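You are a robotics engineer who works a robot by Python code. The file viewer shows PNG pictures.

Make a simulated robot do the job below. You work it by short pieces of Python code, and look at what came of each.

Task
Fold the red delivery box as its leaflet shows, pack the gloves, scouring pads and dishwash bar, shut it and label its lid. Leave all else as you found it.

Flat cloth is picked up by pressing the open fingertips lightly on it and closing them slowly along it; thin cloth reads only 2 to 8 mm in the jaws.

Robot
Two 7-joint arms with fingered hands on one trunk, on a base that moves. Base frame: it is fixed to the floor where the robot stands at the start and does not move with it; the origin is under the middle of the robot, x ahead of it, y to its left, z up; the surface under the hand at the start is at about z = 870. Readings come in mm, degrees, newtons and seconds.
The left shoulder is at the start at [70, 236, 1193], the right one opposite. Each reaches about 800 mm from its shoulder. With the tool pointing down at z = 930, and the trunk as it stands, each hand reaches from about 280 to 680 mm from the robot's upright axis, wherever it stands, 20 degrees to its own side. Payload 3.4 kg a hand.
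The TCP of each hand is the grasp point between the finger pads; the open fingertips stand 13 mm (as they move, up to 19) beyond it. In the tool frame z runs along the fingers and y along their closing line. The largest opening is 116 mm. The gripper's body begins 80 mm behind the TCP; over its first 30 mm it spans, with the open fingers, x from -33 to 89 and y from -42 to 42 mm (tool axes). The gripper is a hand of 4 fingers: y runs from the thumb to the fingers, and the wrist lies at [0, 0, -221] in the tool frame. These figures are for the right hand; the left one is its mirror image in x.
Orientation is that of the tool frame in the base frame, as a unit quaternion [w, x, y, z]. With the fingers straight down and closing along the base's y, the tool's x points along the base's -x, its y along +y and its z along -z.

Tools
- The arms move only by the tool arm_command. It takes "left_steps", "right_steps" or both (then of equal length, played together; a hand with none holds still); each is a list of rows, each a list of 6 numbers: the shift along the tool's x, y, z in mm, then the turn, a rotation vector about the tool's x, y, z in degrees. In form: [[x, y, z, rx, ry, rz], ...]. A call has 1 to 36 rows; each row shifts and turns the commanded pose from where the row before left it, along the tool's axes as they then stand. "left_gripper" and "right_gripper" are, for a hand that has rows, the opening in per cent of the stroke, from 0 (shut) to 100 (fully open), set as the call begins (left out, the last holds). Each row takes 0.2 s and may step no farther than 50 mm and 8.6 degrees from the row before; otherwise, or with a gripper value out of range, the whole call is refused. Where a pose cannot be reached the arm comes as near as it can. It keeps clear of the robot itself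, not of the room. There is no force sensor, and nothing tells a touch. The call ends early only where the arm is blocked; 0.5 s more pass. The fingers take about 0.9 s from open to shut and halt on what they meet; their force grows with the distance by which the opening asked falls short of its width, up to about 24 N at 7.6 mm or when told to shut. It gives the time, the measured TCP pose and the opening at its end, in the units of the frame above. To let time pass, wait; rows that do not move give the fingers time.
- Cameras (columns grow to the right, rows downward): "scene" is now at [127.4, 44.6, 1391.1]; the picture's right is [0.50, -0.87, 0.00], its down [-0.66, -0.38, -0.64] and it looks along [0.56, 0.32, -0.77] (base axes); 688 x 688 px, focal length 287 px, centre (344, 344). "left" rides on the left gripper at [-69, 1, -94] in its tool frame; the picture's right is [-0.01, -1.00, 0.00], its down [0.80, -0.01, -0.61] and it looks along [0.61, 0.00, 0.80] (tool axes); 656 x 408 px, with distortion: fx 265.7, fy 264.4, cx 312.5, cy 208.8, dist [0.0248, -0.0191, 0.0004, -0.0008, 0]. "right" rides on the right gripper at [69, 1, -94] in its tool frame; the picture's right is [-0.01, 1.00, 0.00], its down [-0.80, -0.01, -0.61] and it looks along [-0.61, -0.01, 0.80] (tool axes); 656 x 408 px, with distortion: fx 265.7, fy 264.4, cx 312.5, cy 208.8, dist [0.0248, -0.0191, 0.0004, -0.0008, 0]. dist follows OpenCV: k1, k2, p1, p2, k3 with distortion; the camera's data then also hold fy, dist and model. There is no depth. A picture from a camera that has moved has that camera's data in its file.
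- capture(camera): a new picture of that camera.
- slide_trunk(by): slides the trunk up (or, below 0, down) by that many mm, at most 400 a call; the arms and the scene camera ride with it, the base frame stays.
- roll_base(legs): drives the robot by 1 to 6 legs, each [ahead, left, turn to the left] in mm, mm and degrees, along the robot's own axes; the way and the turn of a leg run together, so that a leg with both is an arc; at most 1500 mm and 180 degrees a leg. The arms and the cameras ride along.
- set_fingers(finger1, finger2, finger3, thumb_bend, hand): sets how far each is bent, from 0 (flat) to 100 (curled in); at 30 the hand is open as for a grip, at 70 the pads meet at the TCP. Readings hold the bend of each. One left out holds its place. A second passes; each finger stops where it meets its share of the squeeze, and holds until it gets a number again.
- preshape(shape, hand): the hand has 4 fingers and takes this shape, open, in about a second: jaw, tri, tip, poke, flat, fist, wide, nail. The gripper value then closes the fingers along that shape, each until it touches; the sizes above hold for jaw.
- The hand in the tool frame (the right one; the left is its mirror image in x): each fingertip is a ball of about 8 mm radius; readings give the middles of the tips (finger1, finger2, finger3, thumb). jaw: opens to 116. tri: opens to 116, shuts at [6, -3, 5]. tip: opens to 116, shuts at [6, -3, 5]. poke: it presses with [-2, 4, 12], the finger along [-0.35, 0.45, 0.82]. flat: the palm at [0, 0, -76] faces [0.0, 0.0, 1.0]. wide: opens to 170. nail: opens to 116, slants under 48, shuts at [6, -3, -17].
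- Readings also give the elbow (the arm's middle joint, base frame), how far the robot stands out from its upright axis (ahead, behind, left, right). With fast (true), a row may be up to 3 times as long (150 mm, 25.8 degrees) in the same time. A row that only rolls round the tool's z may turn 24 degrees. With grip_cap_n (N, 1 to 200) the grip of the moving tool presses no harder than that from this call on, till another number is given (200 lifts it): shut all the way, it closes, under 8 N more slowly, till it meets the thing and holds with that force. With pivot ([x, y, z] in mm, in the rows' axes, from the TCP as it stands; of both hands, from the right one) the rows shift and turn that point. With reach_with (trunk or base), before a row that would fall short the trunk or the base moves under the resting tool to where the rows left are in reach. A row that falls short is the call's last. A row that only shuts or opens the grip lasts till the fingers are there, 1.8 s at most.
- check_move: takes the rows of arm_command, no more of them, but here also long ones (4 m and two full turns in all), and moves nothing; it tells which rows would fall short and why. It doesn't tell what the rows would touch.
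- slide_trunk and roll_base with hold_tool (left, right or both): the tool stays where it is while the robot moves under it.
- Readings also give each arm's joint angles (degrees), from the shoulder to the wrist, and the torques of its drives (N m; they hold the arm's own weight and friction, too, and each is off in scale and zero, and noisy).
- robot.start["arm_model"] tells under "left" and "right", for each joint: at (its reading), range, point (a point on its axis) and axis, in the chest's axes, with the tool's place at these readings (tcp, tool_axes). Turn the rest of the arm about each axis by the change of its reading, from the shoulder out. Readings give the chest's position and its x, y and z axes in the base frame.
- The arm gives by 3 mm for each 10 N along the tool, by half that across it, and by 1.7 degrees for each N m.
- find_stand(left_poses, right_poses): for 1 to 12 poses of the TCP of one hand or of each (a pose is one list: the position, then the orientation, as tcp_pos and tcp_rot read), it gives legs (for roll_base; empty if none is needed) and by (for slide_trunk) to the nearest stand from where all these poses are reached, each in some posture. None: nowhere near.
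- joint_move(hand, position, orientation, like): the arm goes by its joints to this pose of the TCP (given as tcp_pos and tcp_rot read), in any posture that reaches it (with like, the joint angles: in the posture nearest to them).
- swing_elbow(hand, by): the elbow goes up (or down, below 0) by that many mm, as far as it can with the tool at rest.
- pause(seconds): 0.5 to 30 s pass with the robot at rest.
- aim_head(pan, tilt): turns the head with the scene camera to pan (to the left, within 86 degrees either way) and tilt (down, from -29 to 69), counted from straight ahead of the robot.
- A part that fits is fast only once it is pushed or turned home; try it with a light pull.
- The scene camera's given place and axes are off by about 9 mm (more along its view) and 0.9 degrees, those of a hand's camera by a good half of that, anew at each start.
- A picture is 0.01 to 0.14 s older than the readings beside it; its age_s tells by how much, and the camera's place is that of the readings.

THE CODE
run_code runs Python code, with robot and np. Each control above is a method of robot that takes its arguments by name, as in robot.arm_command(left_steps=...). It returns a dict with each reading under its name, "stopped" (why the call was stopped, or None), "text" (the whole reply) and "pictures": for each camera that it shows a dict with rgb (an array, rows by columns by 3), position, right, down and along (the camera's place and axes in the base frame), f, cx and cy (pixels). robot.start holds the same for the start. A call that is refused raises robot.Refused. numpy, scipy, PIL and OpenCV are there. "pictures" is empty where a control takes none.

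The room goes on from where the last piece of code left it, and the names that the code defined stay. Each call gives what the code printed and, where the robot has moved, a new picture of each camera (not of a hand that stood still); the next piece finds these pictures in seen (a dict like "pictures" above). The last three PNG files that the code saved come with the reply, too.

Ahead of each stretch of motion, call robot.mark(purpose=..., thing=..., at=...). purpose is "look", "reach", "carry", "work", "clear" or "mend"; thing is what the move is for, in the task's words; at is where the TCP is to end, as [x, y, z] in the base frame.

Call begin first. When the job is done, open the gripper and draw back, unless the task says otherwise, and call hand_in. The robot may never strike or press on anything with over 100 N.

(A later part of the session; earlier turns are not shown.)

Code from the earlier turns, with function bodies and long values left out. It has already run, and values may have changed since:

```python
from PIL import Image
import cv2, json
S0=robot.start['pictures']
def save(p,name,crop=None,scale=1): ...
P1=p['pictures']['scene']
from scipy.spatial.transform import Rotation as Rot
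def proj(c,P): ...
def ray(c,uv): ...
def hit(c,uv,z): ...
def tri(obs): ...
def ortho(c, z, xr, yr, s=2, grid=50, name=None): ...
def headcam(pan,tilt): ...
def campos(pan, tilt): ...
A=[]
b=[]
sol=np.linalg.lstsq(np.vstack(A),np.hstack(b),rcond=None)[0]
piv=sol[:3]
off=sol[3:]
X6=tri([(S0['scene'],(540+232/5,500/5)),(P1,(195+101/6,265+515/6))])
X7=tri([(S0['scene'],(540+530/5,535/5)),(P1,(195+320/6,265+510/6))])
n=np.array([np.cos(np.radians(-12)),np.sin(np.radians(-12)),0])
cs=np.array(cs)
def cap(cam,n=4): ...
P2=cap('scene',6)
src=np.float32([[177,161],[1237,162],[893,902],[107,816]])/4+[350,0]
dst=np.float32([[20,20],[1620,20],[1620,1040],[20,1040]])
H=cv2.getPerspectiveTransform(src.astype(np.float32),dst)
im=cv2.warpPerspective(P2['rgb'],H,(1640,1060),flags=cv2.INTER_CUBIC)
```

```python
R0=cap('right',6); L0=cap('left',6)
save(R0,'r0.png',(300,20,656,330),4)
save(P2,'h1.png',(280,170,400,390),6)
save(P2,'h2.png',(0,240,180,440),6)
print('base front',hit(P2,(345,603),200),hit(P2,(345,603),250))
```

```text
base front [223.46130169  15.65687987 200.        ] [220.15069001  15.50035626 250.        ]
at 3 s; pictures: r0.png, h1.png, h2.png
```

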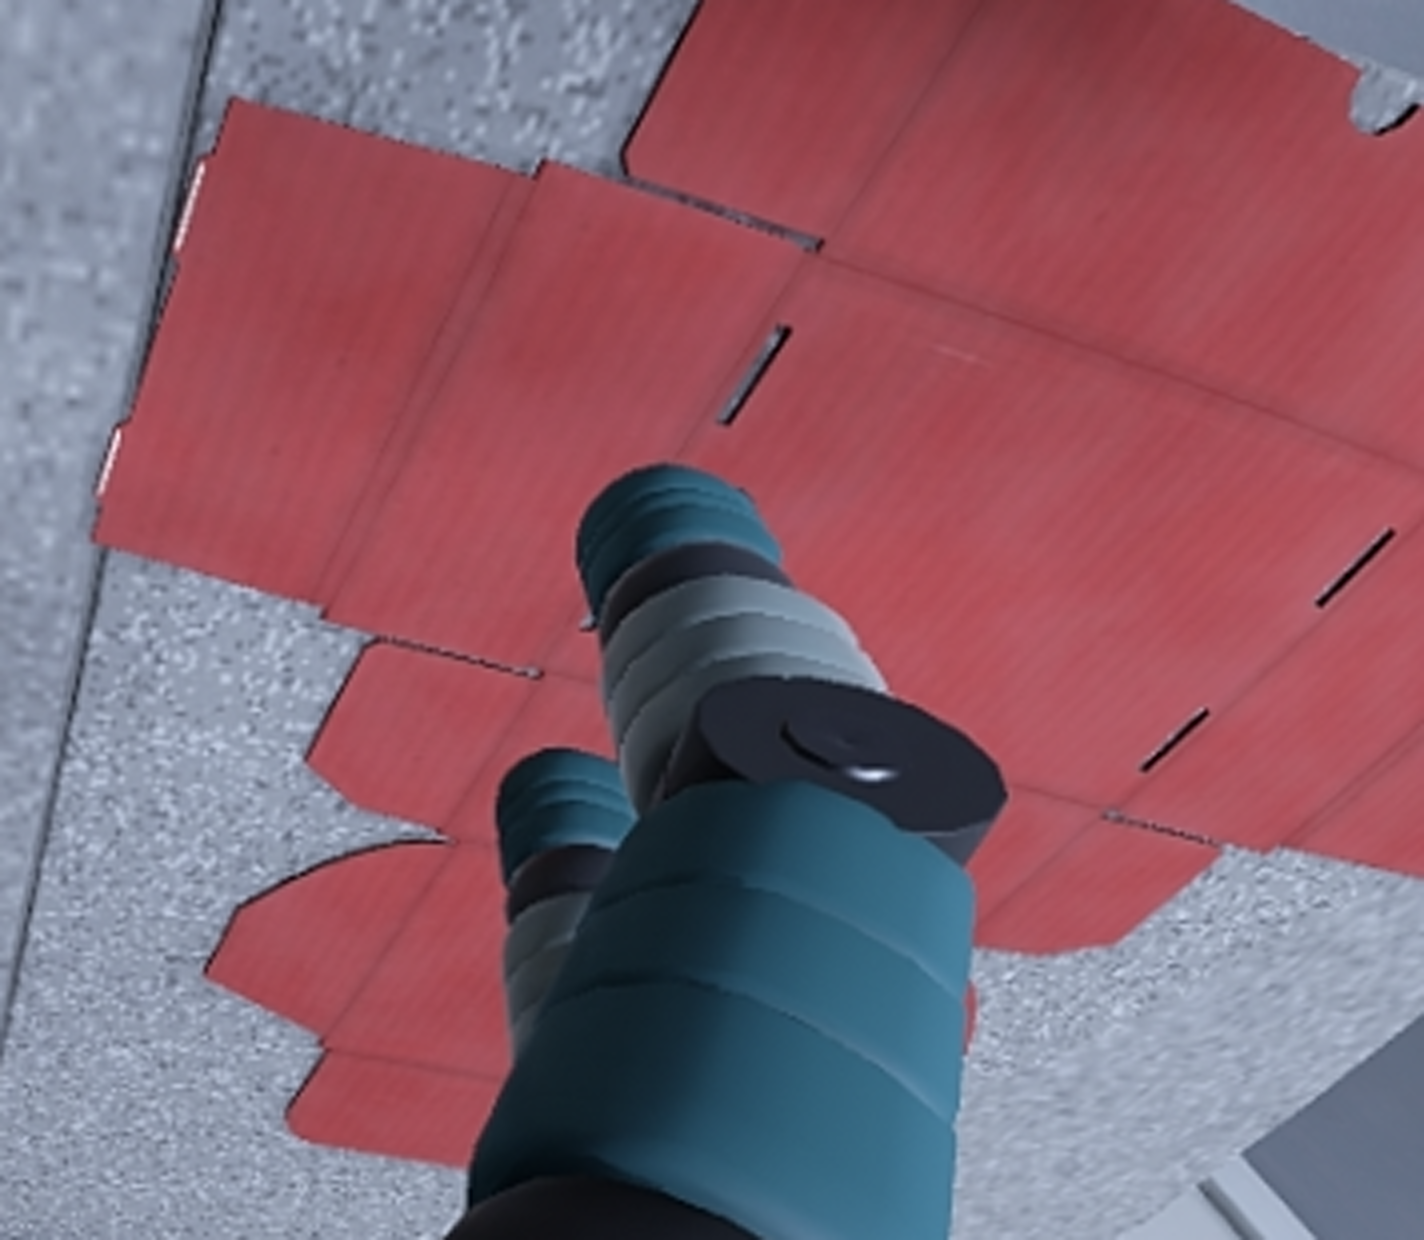

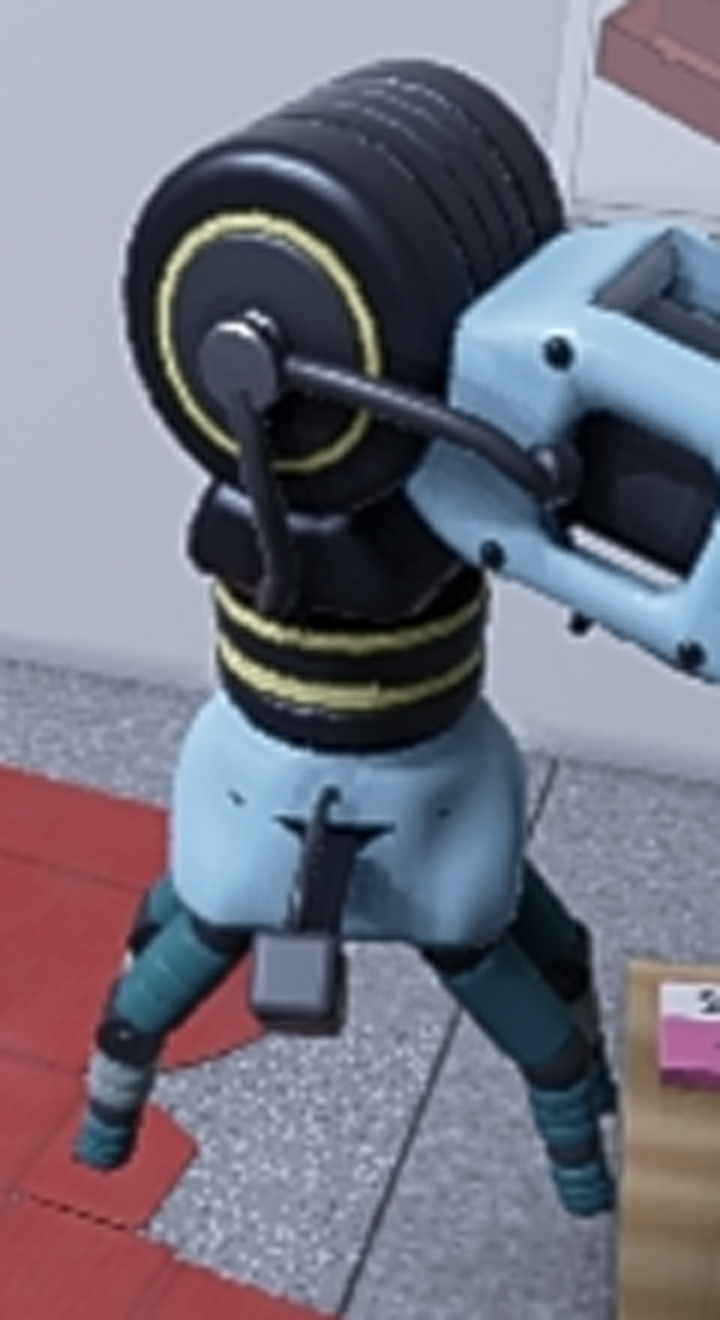

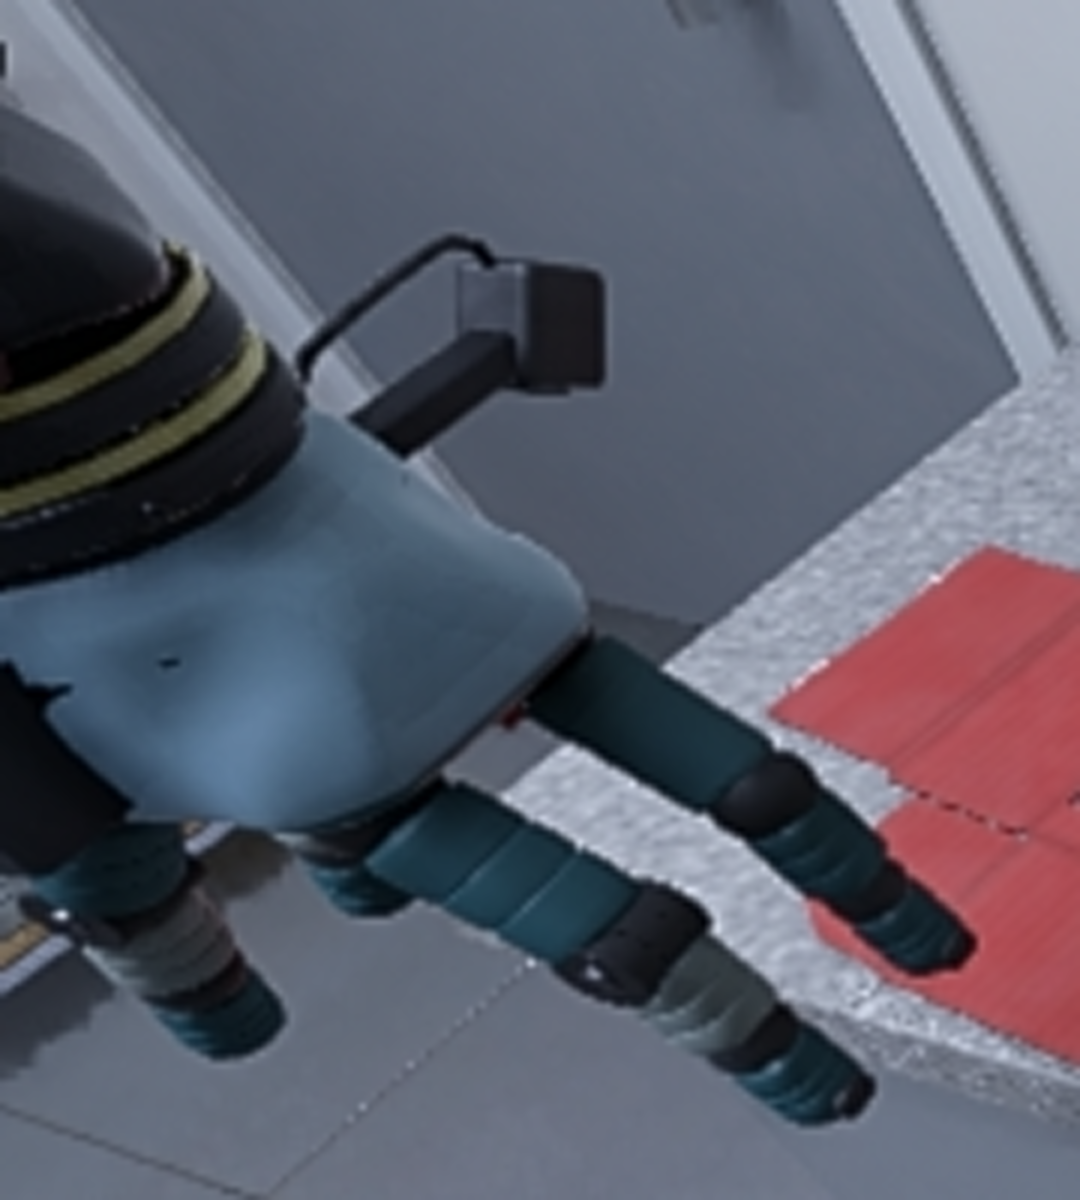

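```python
def uncrop(pt,x0,y0,s): return ((pt[0]+0.5)/s-0.5+x0,(pt[1]+0.5)/s-0.5+y0)
fe=dict(innerRF=(233,98),innerRB=(93,540),outRF=(541,160),outRB=(322,616),cRF=(820,247),cRB=(540,674),cLB=(1105,815),
 sRF0=(785,327),sRF1=(724,423),sLF0=(1393,532),sLF1=(1319,604),sLB0=(1208,711),sLB1=(1144,770),wingRfar=(205,971),wingRnear=(238,907),lidRB=(455,842),lidRT=(326,1046),earRF=(620,160),earRB=(306,765),tuckR=(287,1115),tuckR2=(305,1140),outLB=(1280,848),earLB=(1222,847))
W={k:hit(R0,uncrop(v,300,20,4),871.5) for k,v in fe.items()}
ang=np.arctan2(*(W['cLB']-W['cRB'])[[1,0]])-np.pi/2
ang2=np.arctan2(*(W['cRB']-W['cRF'])[[1,0]])
print(np.degrees([ang,ang2]))
cen=(W['cRF']+W['cLB'])/2;print(cen)
Rb=Rot.from_euler('z',(ang*2+ang2)/3).as_matrix()
for k in W: print(k,np.round(W[k],1),np.round(Rb.T@(W[k]-cen),1))

AM=robot.start['arm_model']
def fk(side,q,frames=False):
    m=AM[side];T=np.eye(4);pts=[]
    for i in range(7):
        a=np.array(m['axis'][i]);a=a/np.linalg.norm(a);p=np.array(m['point'][i])
        pts.append(T[:3,:3]@p+T[:3,3])
        R=Rot.from_rotvec(a*np.radians(q[i]-m['at'][i])).as_matrix()
        E=np.eye(4);E[:3,:3]=R;E[:3,3]=p-R@p;T=T@E
    pos=T[:3,:3]@np.array(m['tcp'])+T[:3,3];R=T[:3,:3]@np.array(m['tool_axes']).T
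    return (pos,R,pts) if frames else (pos,R)
for s in('left','right'):
    for q in ([0,0,0,0,0,0,0],[0,0,0,90,0,0,0]):
        p_,R_,pts=fk(s,q,True);print(s,q,np.round(p_),np.round(R_,2).T.tolist(),np.round(pts[3]),np.round(pts[5]))
```

```text
[-15.68373639 -15.52340619]
[557.22052423 331.5411821  871.5       ]
innerRF [431.8  93.7 871.5] [ -56.7 -262.8    0. ]
innerRB [542.1  63.5 871.5] [  57.6 -262.2    0. ]
outRF [444.9 167.6 871.5] [ -64.  -188.1    0. ]
outRB [568.1 134.4 871.5] [  63.6 -187.     0. ]
cRF [464.4 241.6 871.5] [ -65.2 -111.6    0. ]
cRB [589.8 206.8 871.5] [  65.  -111.3    0. ]
cLB [650.1 421.4 871.5] [ 65.2 111.6   0. ]
sRF0 [483.5 240.8 871.5] [ -46.6 -107.3    0. ]
sRF1 [508.6 234.5 871.5] [ -20.6 -106.5    0. ]
sLF0 [540.5 447.6 871.5] [-47.4 107.3   0. ]
sLF1 [565.  440.4 871.5] [-21.8 106.9   0. ]
sLB0 [605.3 429.9 871.5] [ 19.8 107.7   0. ]
sLB1 [629.9 423.2 871.5] [ 45.3 107.8   0. ]
wingRfar [731.  111.5 871.5] [ 226.7 -165.1    0. ]
wingRnear [694.8 121.1 871.5] [ 189.2 -165.6    0. ]
lidRB [661.9 195.9 871.5] [ 137.3 -102.5    0. ]
lidRT [778.9 166.9 871.5] [257.8 -98.9   0. ]
earRF [445.1 186.3 871.5] [ -68.9 -170.1    0. ]
earRB [626.3 137.5 871.5] [ 118.8 -168.2    0. ]
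tuckR [828.7 156.5 871.5] [308.6 -95.4   0. ]
tuckR2 [848.5 167.4 871.5] [324.7 -79.6   0. ]
outLB [666.4 497.4 871.5] [ 60.5 189.1   0. ]
earLB [665.7 474.5 871.5] [ 66.  166.9   0. ]
left [0, 0, 0, 0, 0, 0, 0] [  69.  235. -798.] [[0.0, 1.0, 0.0], [1.0, -0.0, 0.0], [0.0, 0.0, -1.0]] [  97.  235. -273.] [  69.  235. -576.]
left [0, 0, 0, 90, 0, 0, 0] [ 622.  235. -300.] [[-0.0, 1.0, 0.0], [-0.0, -0.0, 1.0], [1.0, 0.0, 0.0]] [  97.  235. -273.] [ 400.  235. -301.]
right [0, 0, 0, 0, 0, 0, 0] [  69. -237. -798.] [[-0.0, 1.0, 0.0], [1.0, 0.0, 0.0], [0.0, 0.0, -1.0]] [  97. -238. -274.] [  69. -237. -577.]
right [0, 0, 0, 90, 0, 0, 0] [ 622. -237. -301.] [[-0.0, 1.0, 0.0], [-0.0, -0.0, 1.0], [1.0, 0.0, 0.0]] [  97. -238. -274.] [ 400. -237. -301.]
at 3 s; pictures: none, as the robot has not moved
```

```python
print('shelf foot',hit(S0['scene'],(80,352),0),'bin',hit(S0['scene'],(55,355),0))
robot.mark(purpose="reach",thing="red delivery box",at=[573,382,1063])
r=robot.roll_base(legs=[[48,457,-14]])
print(r['text'])
r=robot.aim_head(pan=0,tilt=52)
ST=r
P3=cap('scene',6);R3=cap('right',6);L3=cap('left',6)
```

```text
shelf foot [ 276.10866936 2010.49704971    0.        ] bin [ 186.52227421 2119.85782217    0.        ]
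clock: 6.5
left_tcp_pos: [496.7, 716.7, 1091.1]
left_tcp_rot: [-0.001, 0.118, 0.993, -0.001]
left_width: 115.5
left_shape: jaw
left_bend: [30.0, 30.0, 30.0, 30.0]
left_fingertips: [[-19.5, 66.0, 5.1], [19.3, 66.0, 5.7], [19.6, -65.9, 4.8], [-19.5, -65.7, 4.9]]
left_joint angles: [30.4, 106.3, -10.8, 129.7, -65.9, 96.3, -54.8]
left_joint torques: [3.28, 7.01, 5.13, -1.93, 0.1, 0.06, 0.01]
left_elbow: [277.1, 924.2, 1269.4]
right_tcp_pos: [573.4, 391.2, 1062.4]
right_tcp_rot: [-0.002, 0.119, 0.993, -0.002]
right_width: 116.0
right_shape: jaw
right_bend: [30.0, 30.0, 30.0, 30.0]
right_fingertips: [[18.8, 66.0, 5.1], [-18.7, 65.1, 5.3], [-19.4, -66.2, 5.3], [19.1, -65.8, 4.9]]
right_joint angles: [93.0, 1.9, -76.4, 72.1, -91.4, 104.0, 160.4]
right_joint torques: [13.17, 1.48, 6.5, 0.34, 0.08, -0.16, 0.08]
right_elbow: [384.1, 158.1, 1213.3]
trunk travel left (down, up): [-700.0, 240.0]
robot x, y, heading: [102.5, 449.9, -13.4]
stands out: [518.0, 263.0, 576.0, 293.0]
chest position: [106.3, 452.0, 1193.3]
chest axes: [[0.9717, -0.2361, -0.0024], [0.2361, 0.9717, -0.0022], [0.0028, 0.0016, 1.0]]
head pan, tilt: [6.1, 44.0]
at 8 s; pictures: scene, right, left
```

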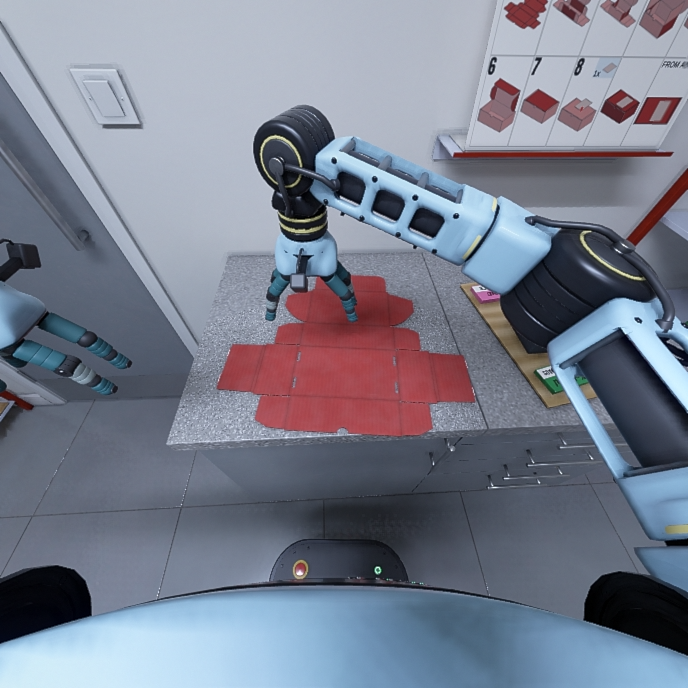

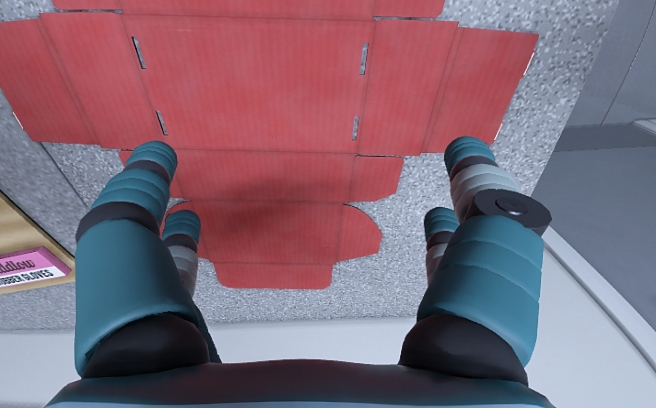

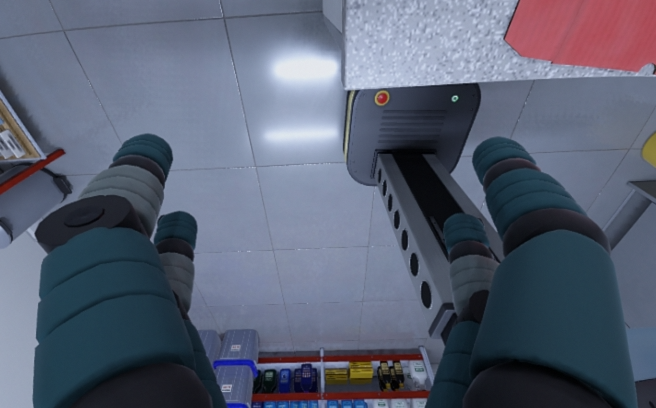

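```python
save(P3,'a.png',(200,260,490,450),5)
save(R3,'b.png',(0,0,330,300),4)
save(R3,'c.png',(300,0,630,300),4)
```

```text
at 8 s; pictures: a.png, b.png, c.png
```

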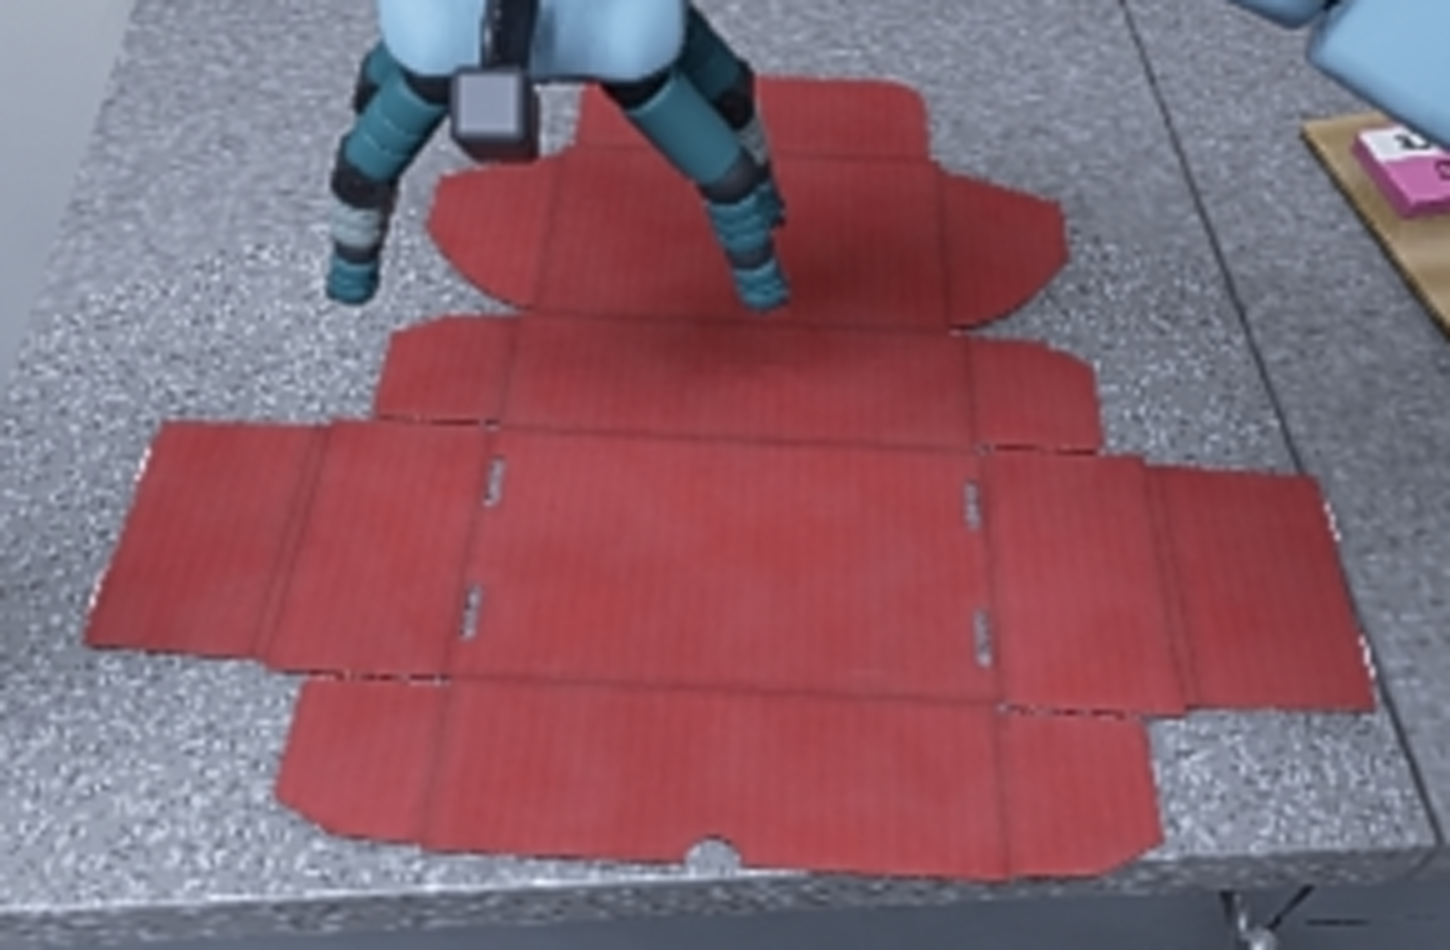

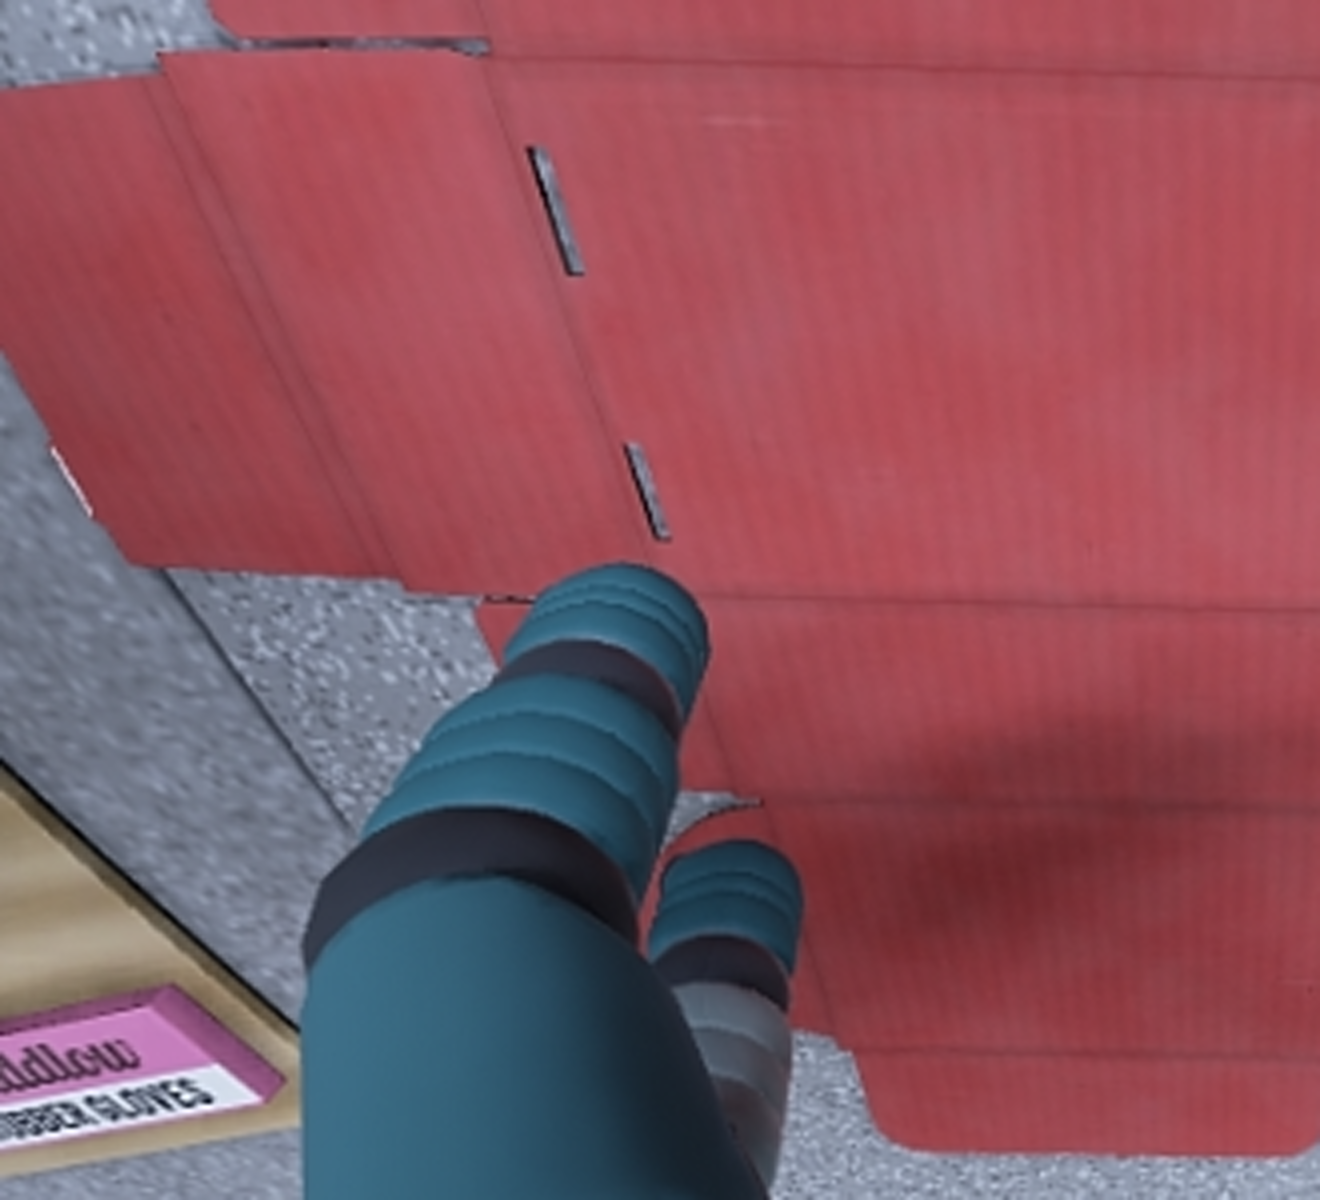

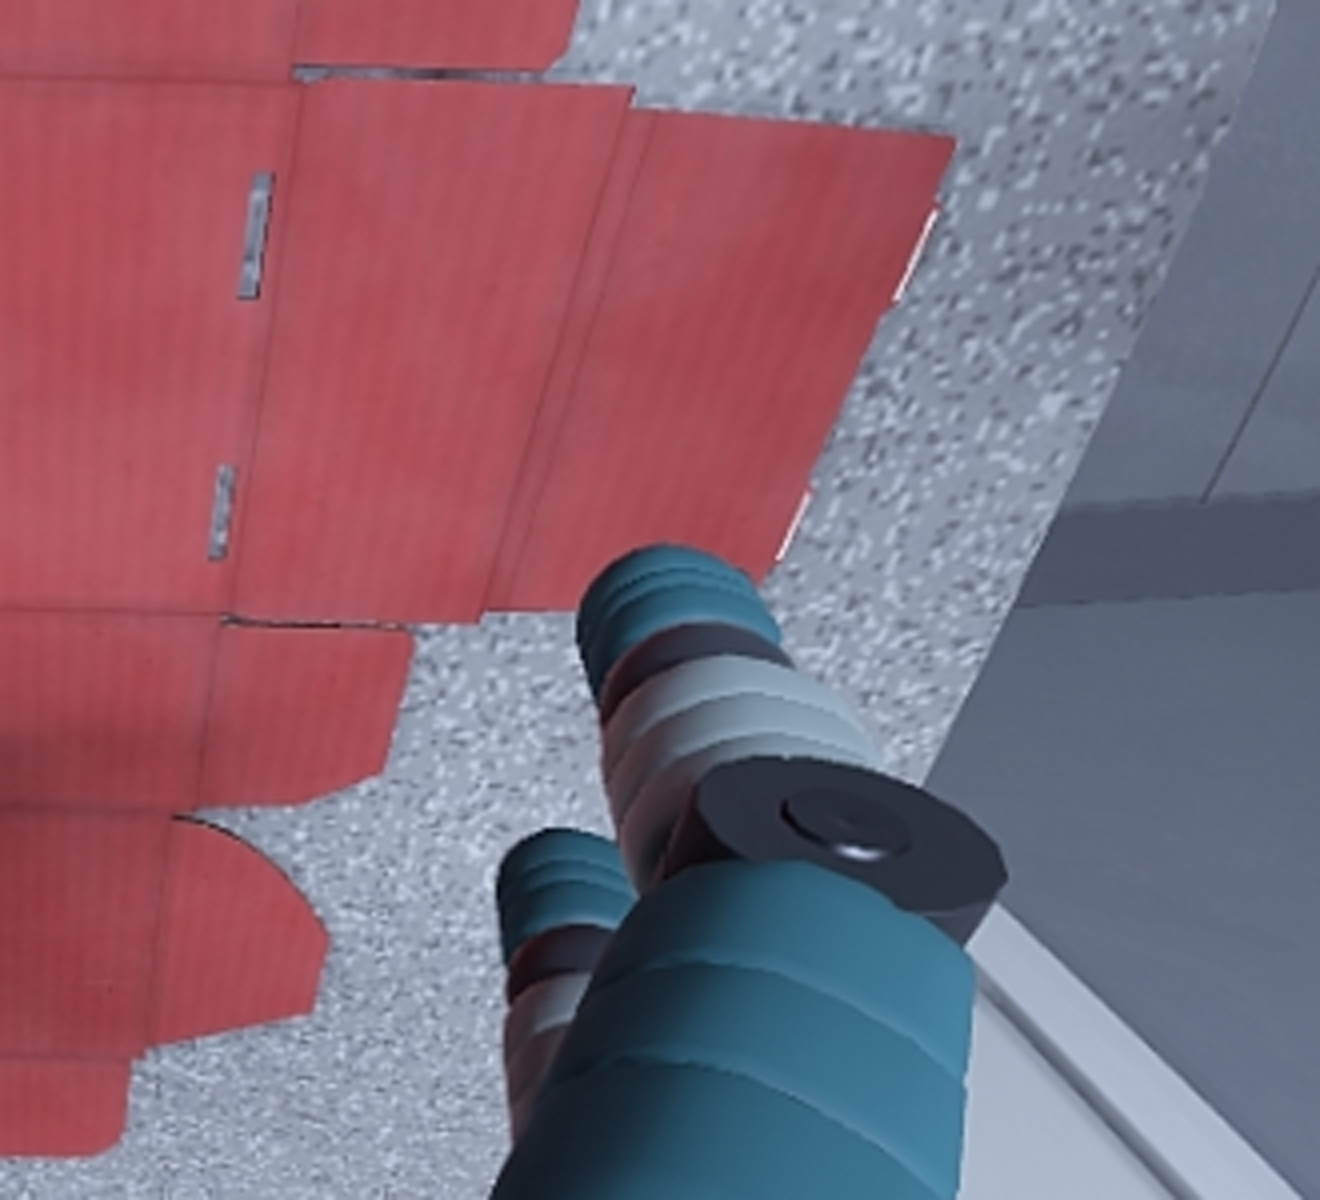

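```python
from scipy.optimize import least_squares
def qR(q): return Rot.from_quat([q[1],q[2],q[3],q[0]]).as_matrix()
def Rq(R):
    q=Rot.from_matrix(R).as_quat();return [q[3],q[0],q[1],q[2]]
def corr(c,d):
    M=np.array([c['right'],c['down'],c['along']]).T
    U,_,Vt=np.linalg.svd(M);M=U@Vt
    o=dict(c);o['position']=c['position']+M@d[:3];M2=M@Rot.from_rotvec(np.radians(d[3:6])).as_matrix()
    o['right'],o['down'],o['along']=M2.T;return o
# feature name -> (param key, sign u, sign v)
G0=dict(inner=(57,262),out=(64,188),c=(65,111),s0=(46.5,107),s1=(20.5,107),wfar=(227,165),wnear=(189,165),lidB=(137,102),lidT=(258,99),ear=(119,168))
obs=[]
def add(img,cam,d,x0,y0,s,sig=1.0):
    for (k,su,sv),pt in d.items(): obs.append((img,cam,k,su,sv,uncrop(pt,x0,y0,s),sig))
add('R0','right',{('inner',-1,-1):(233,98),('inner',1,-1):(93,540),('out',-1,-1):(541,160),('out',1,-1):(322,616),('c',-1,-1):(820,247),('c',1,-1):(540,674),('c',1,1):(1105,815),('s0',-1,-1):(785,327),('s1',-1,-1):(724,423),('s0',-1,1):(1393,532),('s1',-1,1):(1319,604),('s1',1,1):(1208,711),('s0',1,1):(1144,770),('wfar',1,-1):(205,971),('wnear',1,-1):(238,907),('lidB',1,-1):(455,842),('lidT',1,-1):(326,1046),('ear',1,-1):(306,765)},300,20,4,0.7)
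add('R3','right',{('out',-1,-1):(160,54),('c',-1,-1):(489,47),('s0',-1,-1):(537,148),('s1',-1,-1):(576,274),('s1',1,-1):(632,444),('s0',1,-1):(664,540),('inner',1,-1):(132,565),('out',1,-1):(406,592),('lidB',1,-1):(763,803),('lidT',1,-1):(853,1051)},0,0,4,0.7)
add('R3','right',{('c',-1,1):(295,73),('out',-1,1):(633,88),('inner',-1,1):(956,139),('s0',-1,1):(264,173),('s1',-1,1):(247,297),('s1',1,1):(227,466),('s0',1,1):(216,559),('c',1,1):(222,620),('out',1,1):(480,622),('ear',1,1):(382,772),('lidB',1,1):(174,817),('wnear',1,1):(329,936),('wfar',1,1):(314,1012),('lidT',1,1):(133,1058)},300,0,4,0.7)
add('P3','scene',{('inner',1,1):(164,421),('inner',-1,1):(85,644),('inner',1,-1):(1316,477),('inner',-1,-1):(1376,711),('out',1,-1):(1144,458),('out',-1,-1):(1185,716),('out',-1,1):(266,669),('c',-1,1):(449,681),('c',1,1):(497,424),('c',1,-1):(979,448),('c',-1,-1):(999,708),('s0',1,1):(498,458),('s1',1,1):(491,505),('s1',-1,1):(476,586),('s0',-1,1):(467,639),('s0',1,-1):(970,481),('s1',1,-1):(973,529),('s1',-1,-1):(981,611),('s0',-1,-1):(985,666),('wfar',1,1):(442,177),('wfar',1,-1):(1060,203),('wnear',1,-1):(1068,253),('wnear',1,1):(427,224),('ear',1,1):(393,332),('ear',1,-1):(1094,366),('ear',-1,1):(276,796),('ear',-1,-1):(1164,842),('lidT',1,-1):(929,160)},200,260,5,0.7)
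add('S0','scene',{('inner',1,1):(277,250),('inner',1,-1):(979,761),('inner',-1,-1):(819,916),('c',1,1):(445,358),('c',1,-1):(738,568),('c',-1,-1):(549,713),('c',-1,1):(260,467),('s0',1,1):(426,379),('s1',1,1):(391,397),('s1',-1,1):(331,433),('s0',-1,1):(292,454),('s0',1,-1):(708,583),('s1',1,-1):(671,609),('s1',-1,-1):(610,653),('s0',-1,-1):(570,683),('wfar',1,-1):(1021,466),('ear',1,-1):(897,577)},230,220,5,0.8)
IM=dict(R0=R0,R3=R3,P3=P3,S0=S0['scene'],P2=P2,L3=L3,L0=L0)
def tipw(st,side,i): return np.array(st[side+'_tcp_pos'])+qR(st[side+'_tcp_rot'])@np.array(st[side+'_fingertips'][i])
pobs=[('P3','scene',tipw(ST,'right',0),uncrop((352,283),200,260,5),1.0),('P3','scene',tipw(ST,'right',3),uncrop((763,288),200,260,5),1.0),
 ('P2','scene',tipw(robot.start,'right',0),uncrop((102,1145),280,170,6),1.0),('P2','scene',tipw(robot.start,'right',3),uncrop((583,1192),280,170,6),1.0),
 ('P2','scene',tipw(robot.start,'left',3),uncrop((932,937),0,240,6),1.5),('P2','scene',tipw(robot.start,'left',2),uncrop((828,1087),0,240,6),1.5),
 ('R3','right',tipw(ST,'right',3),uncrop((620,645),0,0,4),2.5),('R3','right',tipw(ST,'right',2),uncrop((733,903),0,0,4),2.5),('R3','right',tipw(ST,'right',0),uncrop((672,628),300,0,4),2.5),('R3','right',tipw(ST,'right',1),uncrop((568,890),300,0,4),2.5)]
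keys=list(G0);imk=['R0','R3','P3','S0','P2']
def unpack(x):
    C=dict(scene=x[0:6],right=x[6:12]);b=x[12:16];g={k:x[16+2*i:18+2*i] for i,k in enumerate(keys)}
    n=16+2*len(keys);e={k:x[n+6*i:n+6*i+6] for i,k in enumerate(imk)};return C,b,g,e
def res(x):
    C,b,g,e=unpack(x);Rb=Rot.from_euler('z',b[3],degrees=True).as_matrix();out=[]
    cs={k:corr(IM[k],C['scene' if k[0] in 'PS' else 'right']+e[k]) for k in imk}
    for img,cam,k,su,sv,uv,sig in obs:
        out+=list((proj(cs[img],b[:3]+Rb@[su*g[k][0],sv*g[k][1],0])-uv)/sig)
    for img,cam,X,uv,sig in pobs: out+=list((proj(cs[img],X)-uv)/sig)
    out+=list(C['scene']/[5,5,7,.6,.6,.6])+list(C['right']/[3,3,4,.35,.35,.35])+[(b[2]-871.5)/5]
    for k in imk: out+=list(e[k]/[.7,.7,.7,.12,.12,.12])
    return np.array(out)
x0=np.r_[np.zeros(12),557,331,871.5,-15.6,np.array([G0[k] for k in keys]).ravel(),np.zeros(6*len(imk))]
sol=least_squares(res,x0,loss='soft_l1');C,b,g,e=unpack(sol.x)
np.set_printoptions(precision=2,suppress=True,linewidth=160)
print(C,b,g,e,sep='\n');rr=res(sol.x);print(np.sqrt(np.mean(rr[:2*len(obs)]**2)),rr[2*len(obs):2*len(obs)+2*len(pobs)])
cov=np.linalg.inv(sol.jac.T@sol.jac);print(np.sqrt(np.diag(cov))[:16])
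```

```text
{'scene': array([ 1.88, -2.9 , -8.25,  0.23,  0.34, -0.91]), 'right': array([ 0.4 ,  0.84, -3.36,  0.08, -0.56,  0.02])}
[558.19 330.88 869.8  -15.74]
{'inner': array([ 57.97, 264.32]), 'out': array([ 65.01, 187.43]), 'c': array([ 66.  , 111.29]), 's0': array([ 46.95, 107.19]), 's1': array([ 20.77, 107.09]), 'wfar': array([231.75, 166.05]), 'wnear': array([193.08, 166.02]), 'lidB': array([139.33, 103.05]), 'lidT': array([262.72,  98.02]), 'ear': array([119.38, 169.95])}
{'R0': array([ 0.17, -0.04, -0.13, -0.03, -0.06, -0.  ]), 'R3': array([-0.15,  0.09,  0.05,  0.04,  0.02,  0.  ]), 'P3': array([ 0.11, -0.1 ,  0.2 ,  0.01,  0.02, -0.05]), 'S0': array([ 0.13,  0.11, -0.12, -0.01,  0.06,  0.01]), 'P2': array([-0.21, -0.07, -0.13,  0.01, -0.06,  0.01])}
0.3921335385558419 [ 0.12 -0.33 -0.11  0.18  0.18  0.03 -0.15 -0.2  -0.17 -0.23 -0.83  0.13  0.09 -0.69 -0.1   0.48 -0.22 -0.12 -0.67  0.59]
[2.16 2.07 1.63 0.22 0.21 0.18 0.92 0.94 1.13 0.17 0.15 0.16 0.9  0.65 1.3  0.17]
at 8 s; pictures: none, as the robot has not moved
```

```python
CAL=dict(scene=C['scene'].copy(),right=C['right'].copy(),left=np.zeros(6))
BOX=dict(o=np.array([b[0],b[1],b[2]]),th=b[3])
def BR(): return Rot.from_euler('z',BOX['th'],degrees=True).as_matrix()
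def B2W(p): return BOX['o']+np.asarray(p,float)@BR().T
def W2B(p): return (np.asarray(p,float)-BOX['o'])@BR()
def cam(name,n=4):
    c=cap(name,n);o=corr(c,CAL[name]);o['raw']=c;o['name']=name;return o
def inbox(c):
    o=dict(c);o['position']=W2B(c['position'])
    for k in('right','down','along'):o[k]=c[k]@BR()
    return o
cP3=corr(P3,CAL['scene']);cR3=corr(R3,CAL['right']);cR0=corr(R0,CAL['right'])
ortho(inbox(cP3),0,(-180,360),(-330,330),2,name='a.png')
ortho(inbox(cR3),0,(-100,200),(-60,290),4,grid=20,name='b.png')
ortho(inbox(L3),0,(-180,-40),(-60,340),3.5,grid=20,name='c.png')
```

```text
at 8 s; pictures: a.png, b.png, c.png
```

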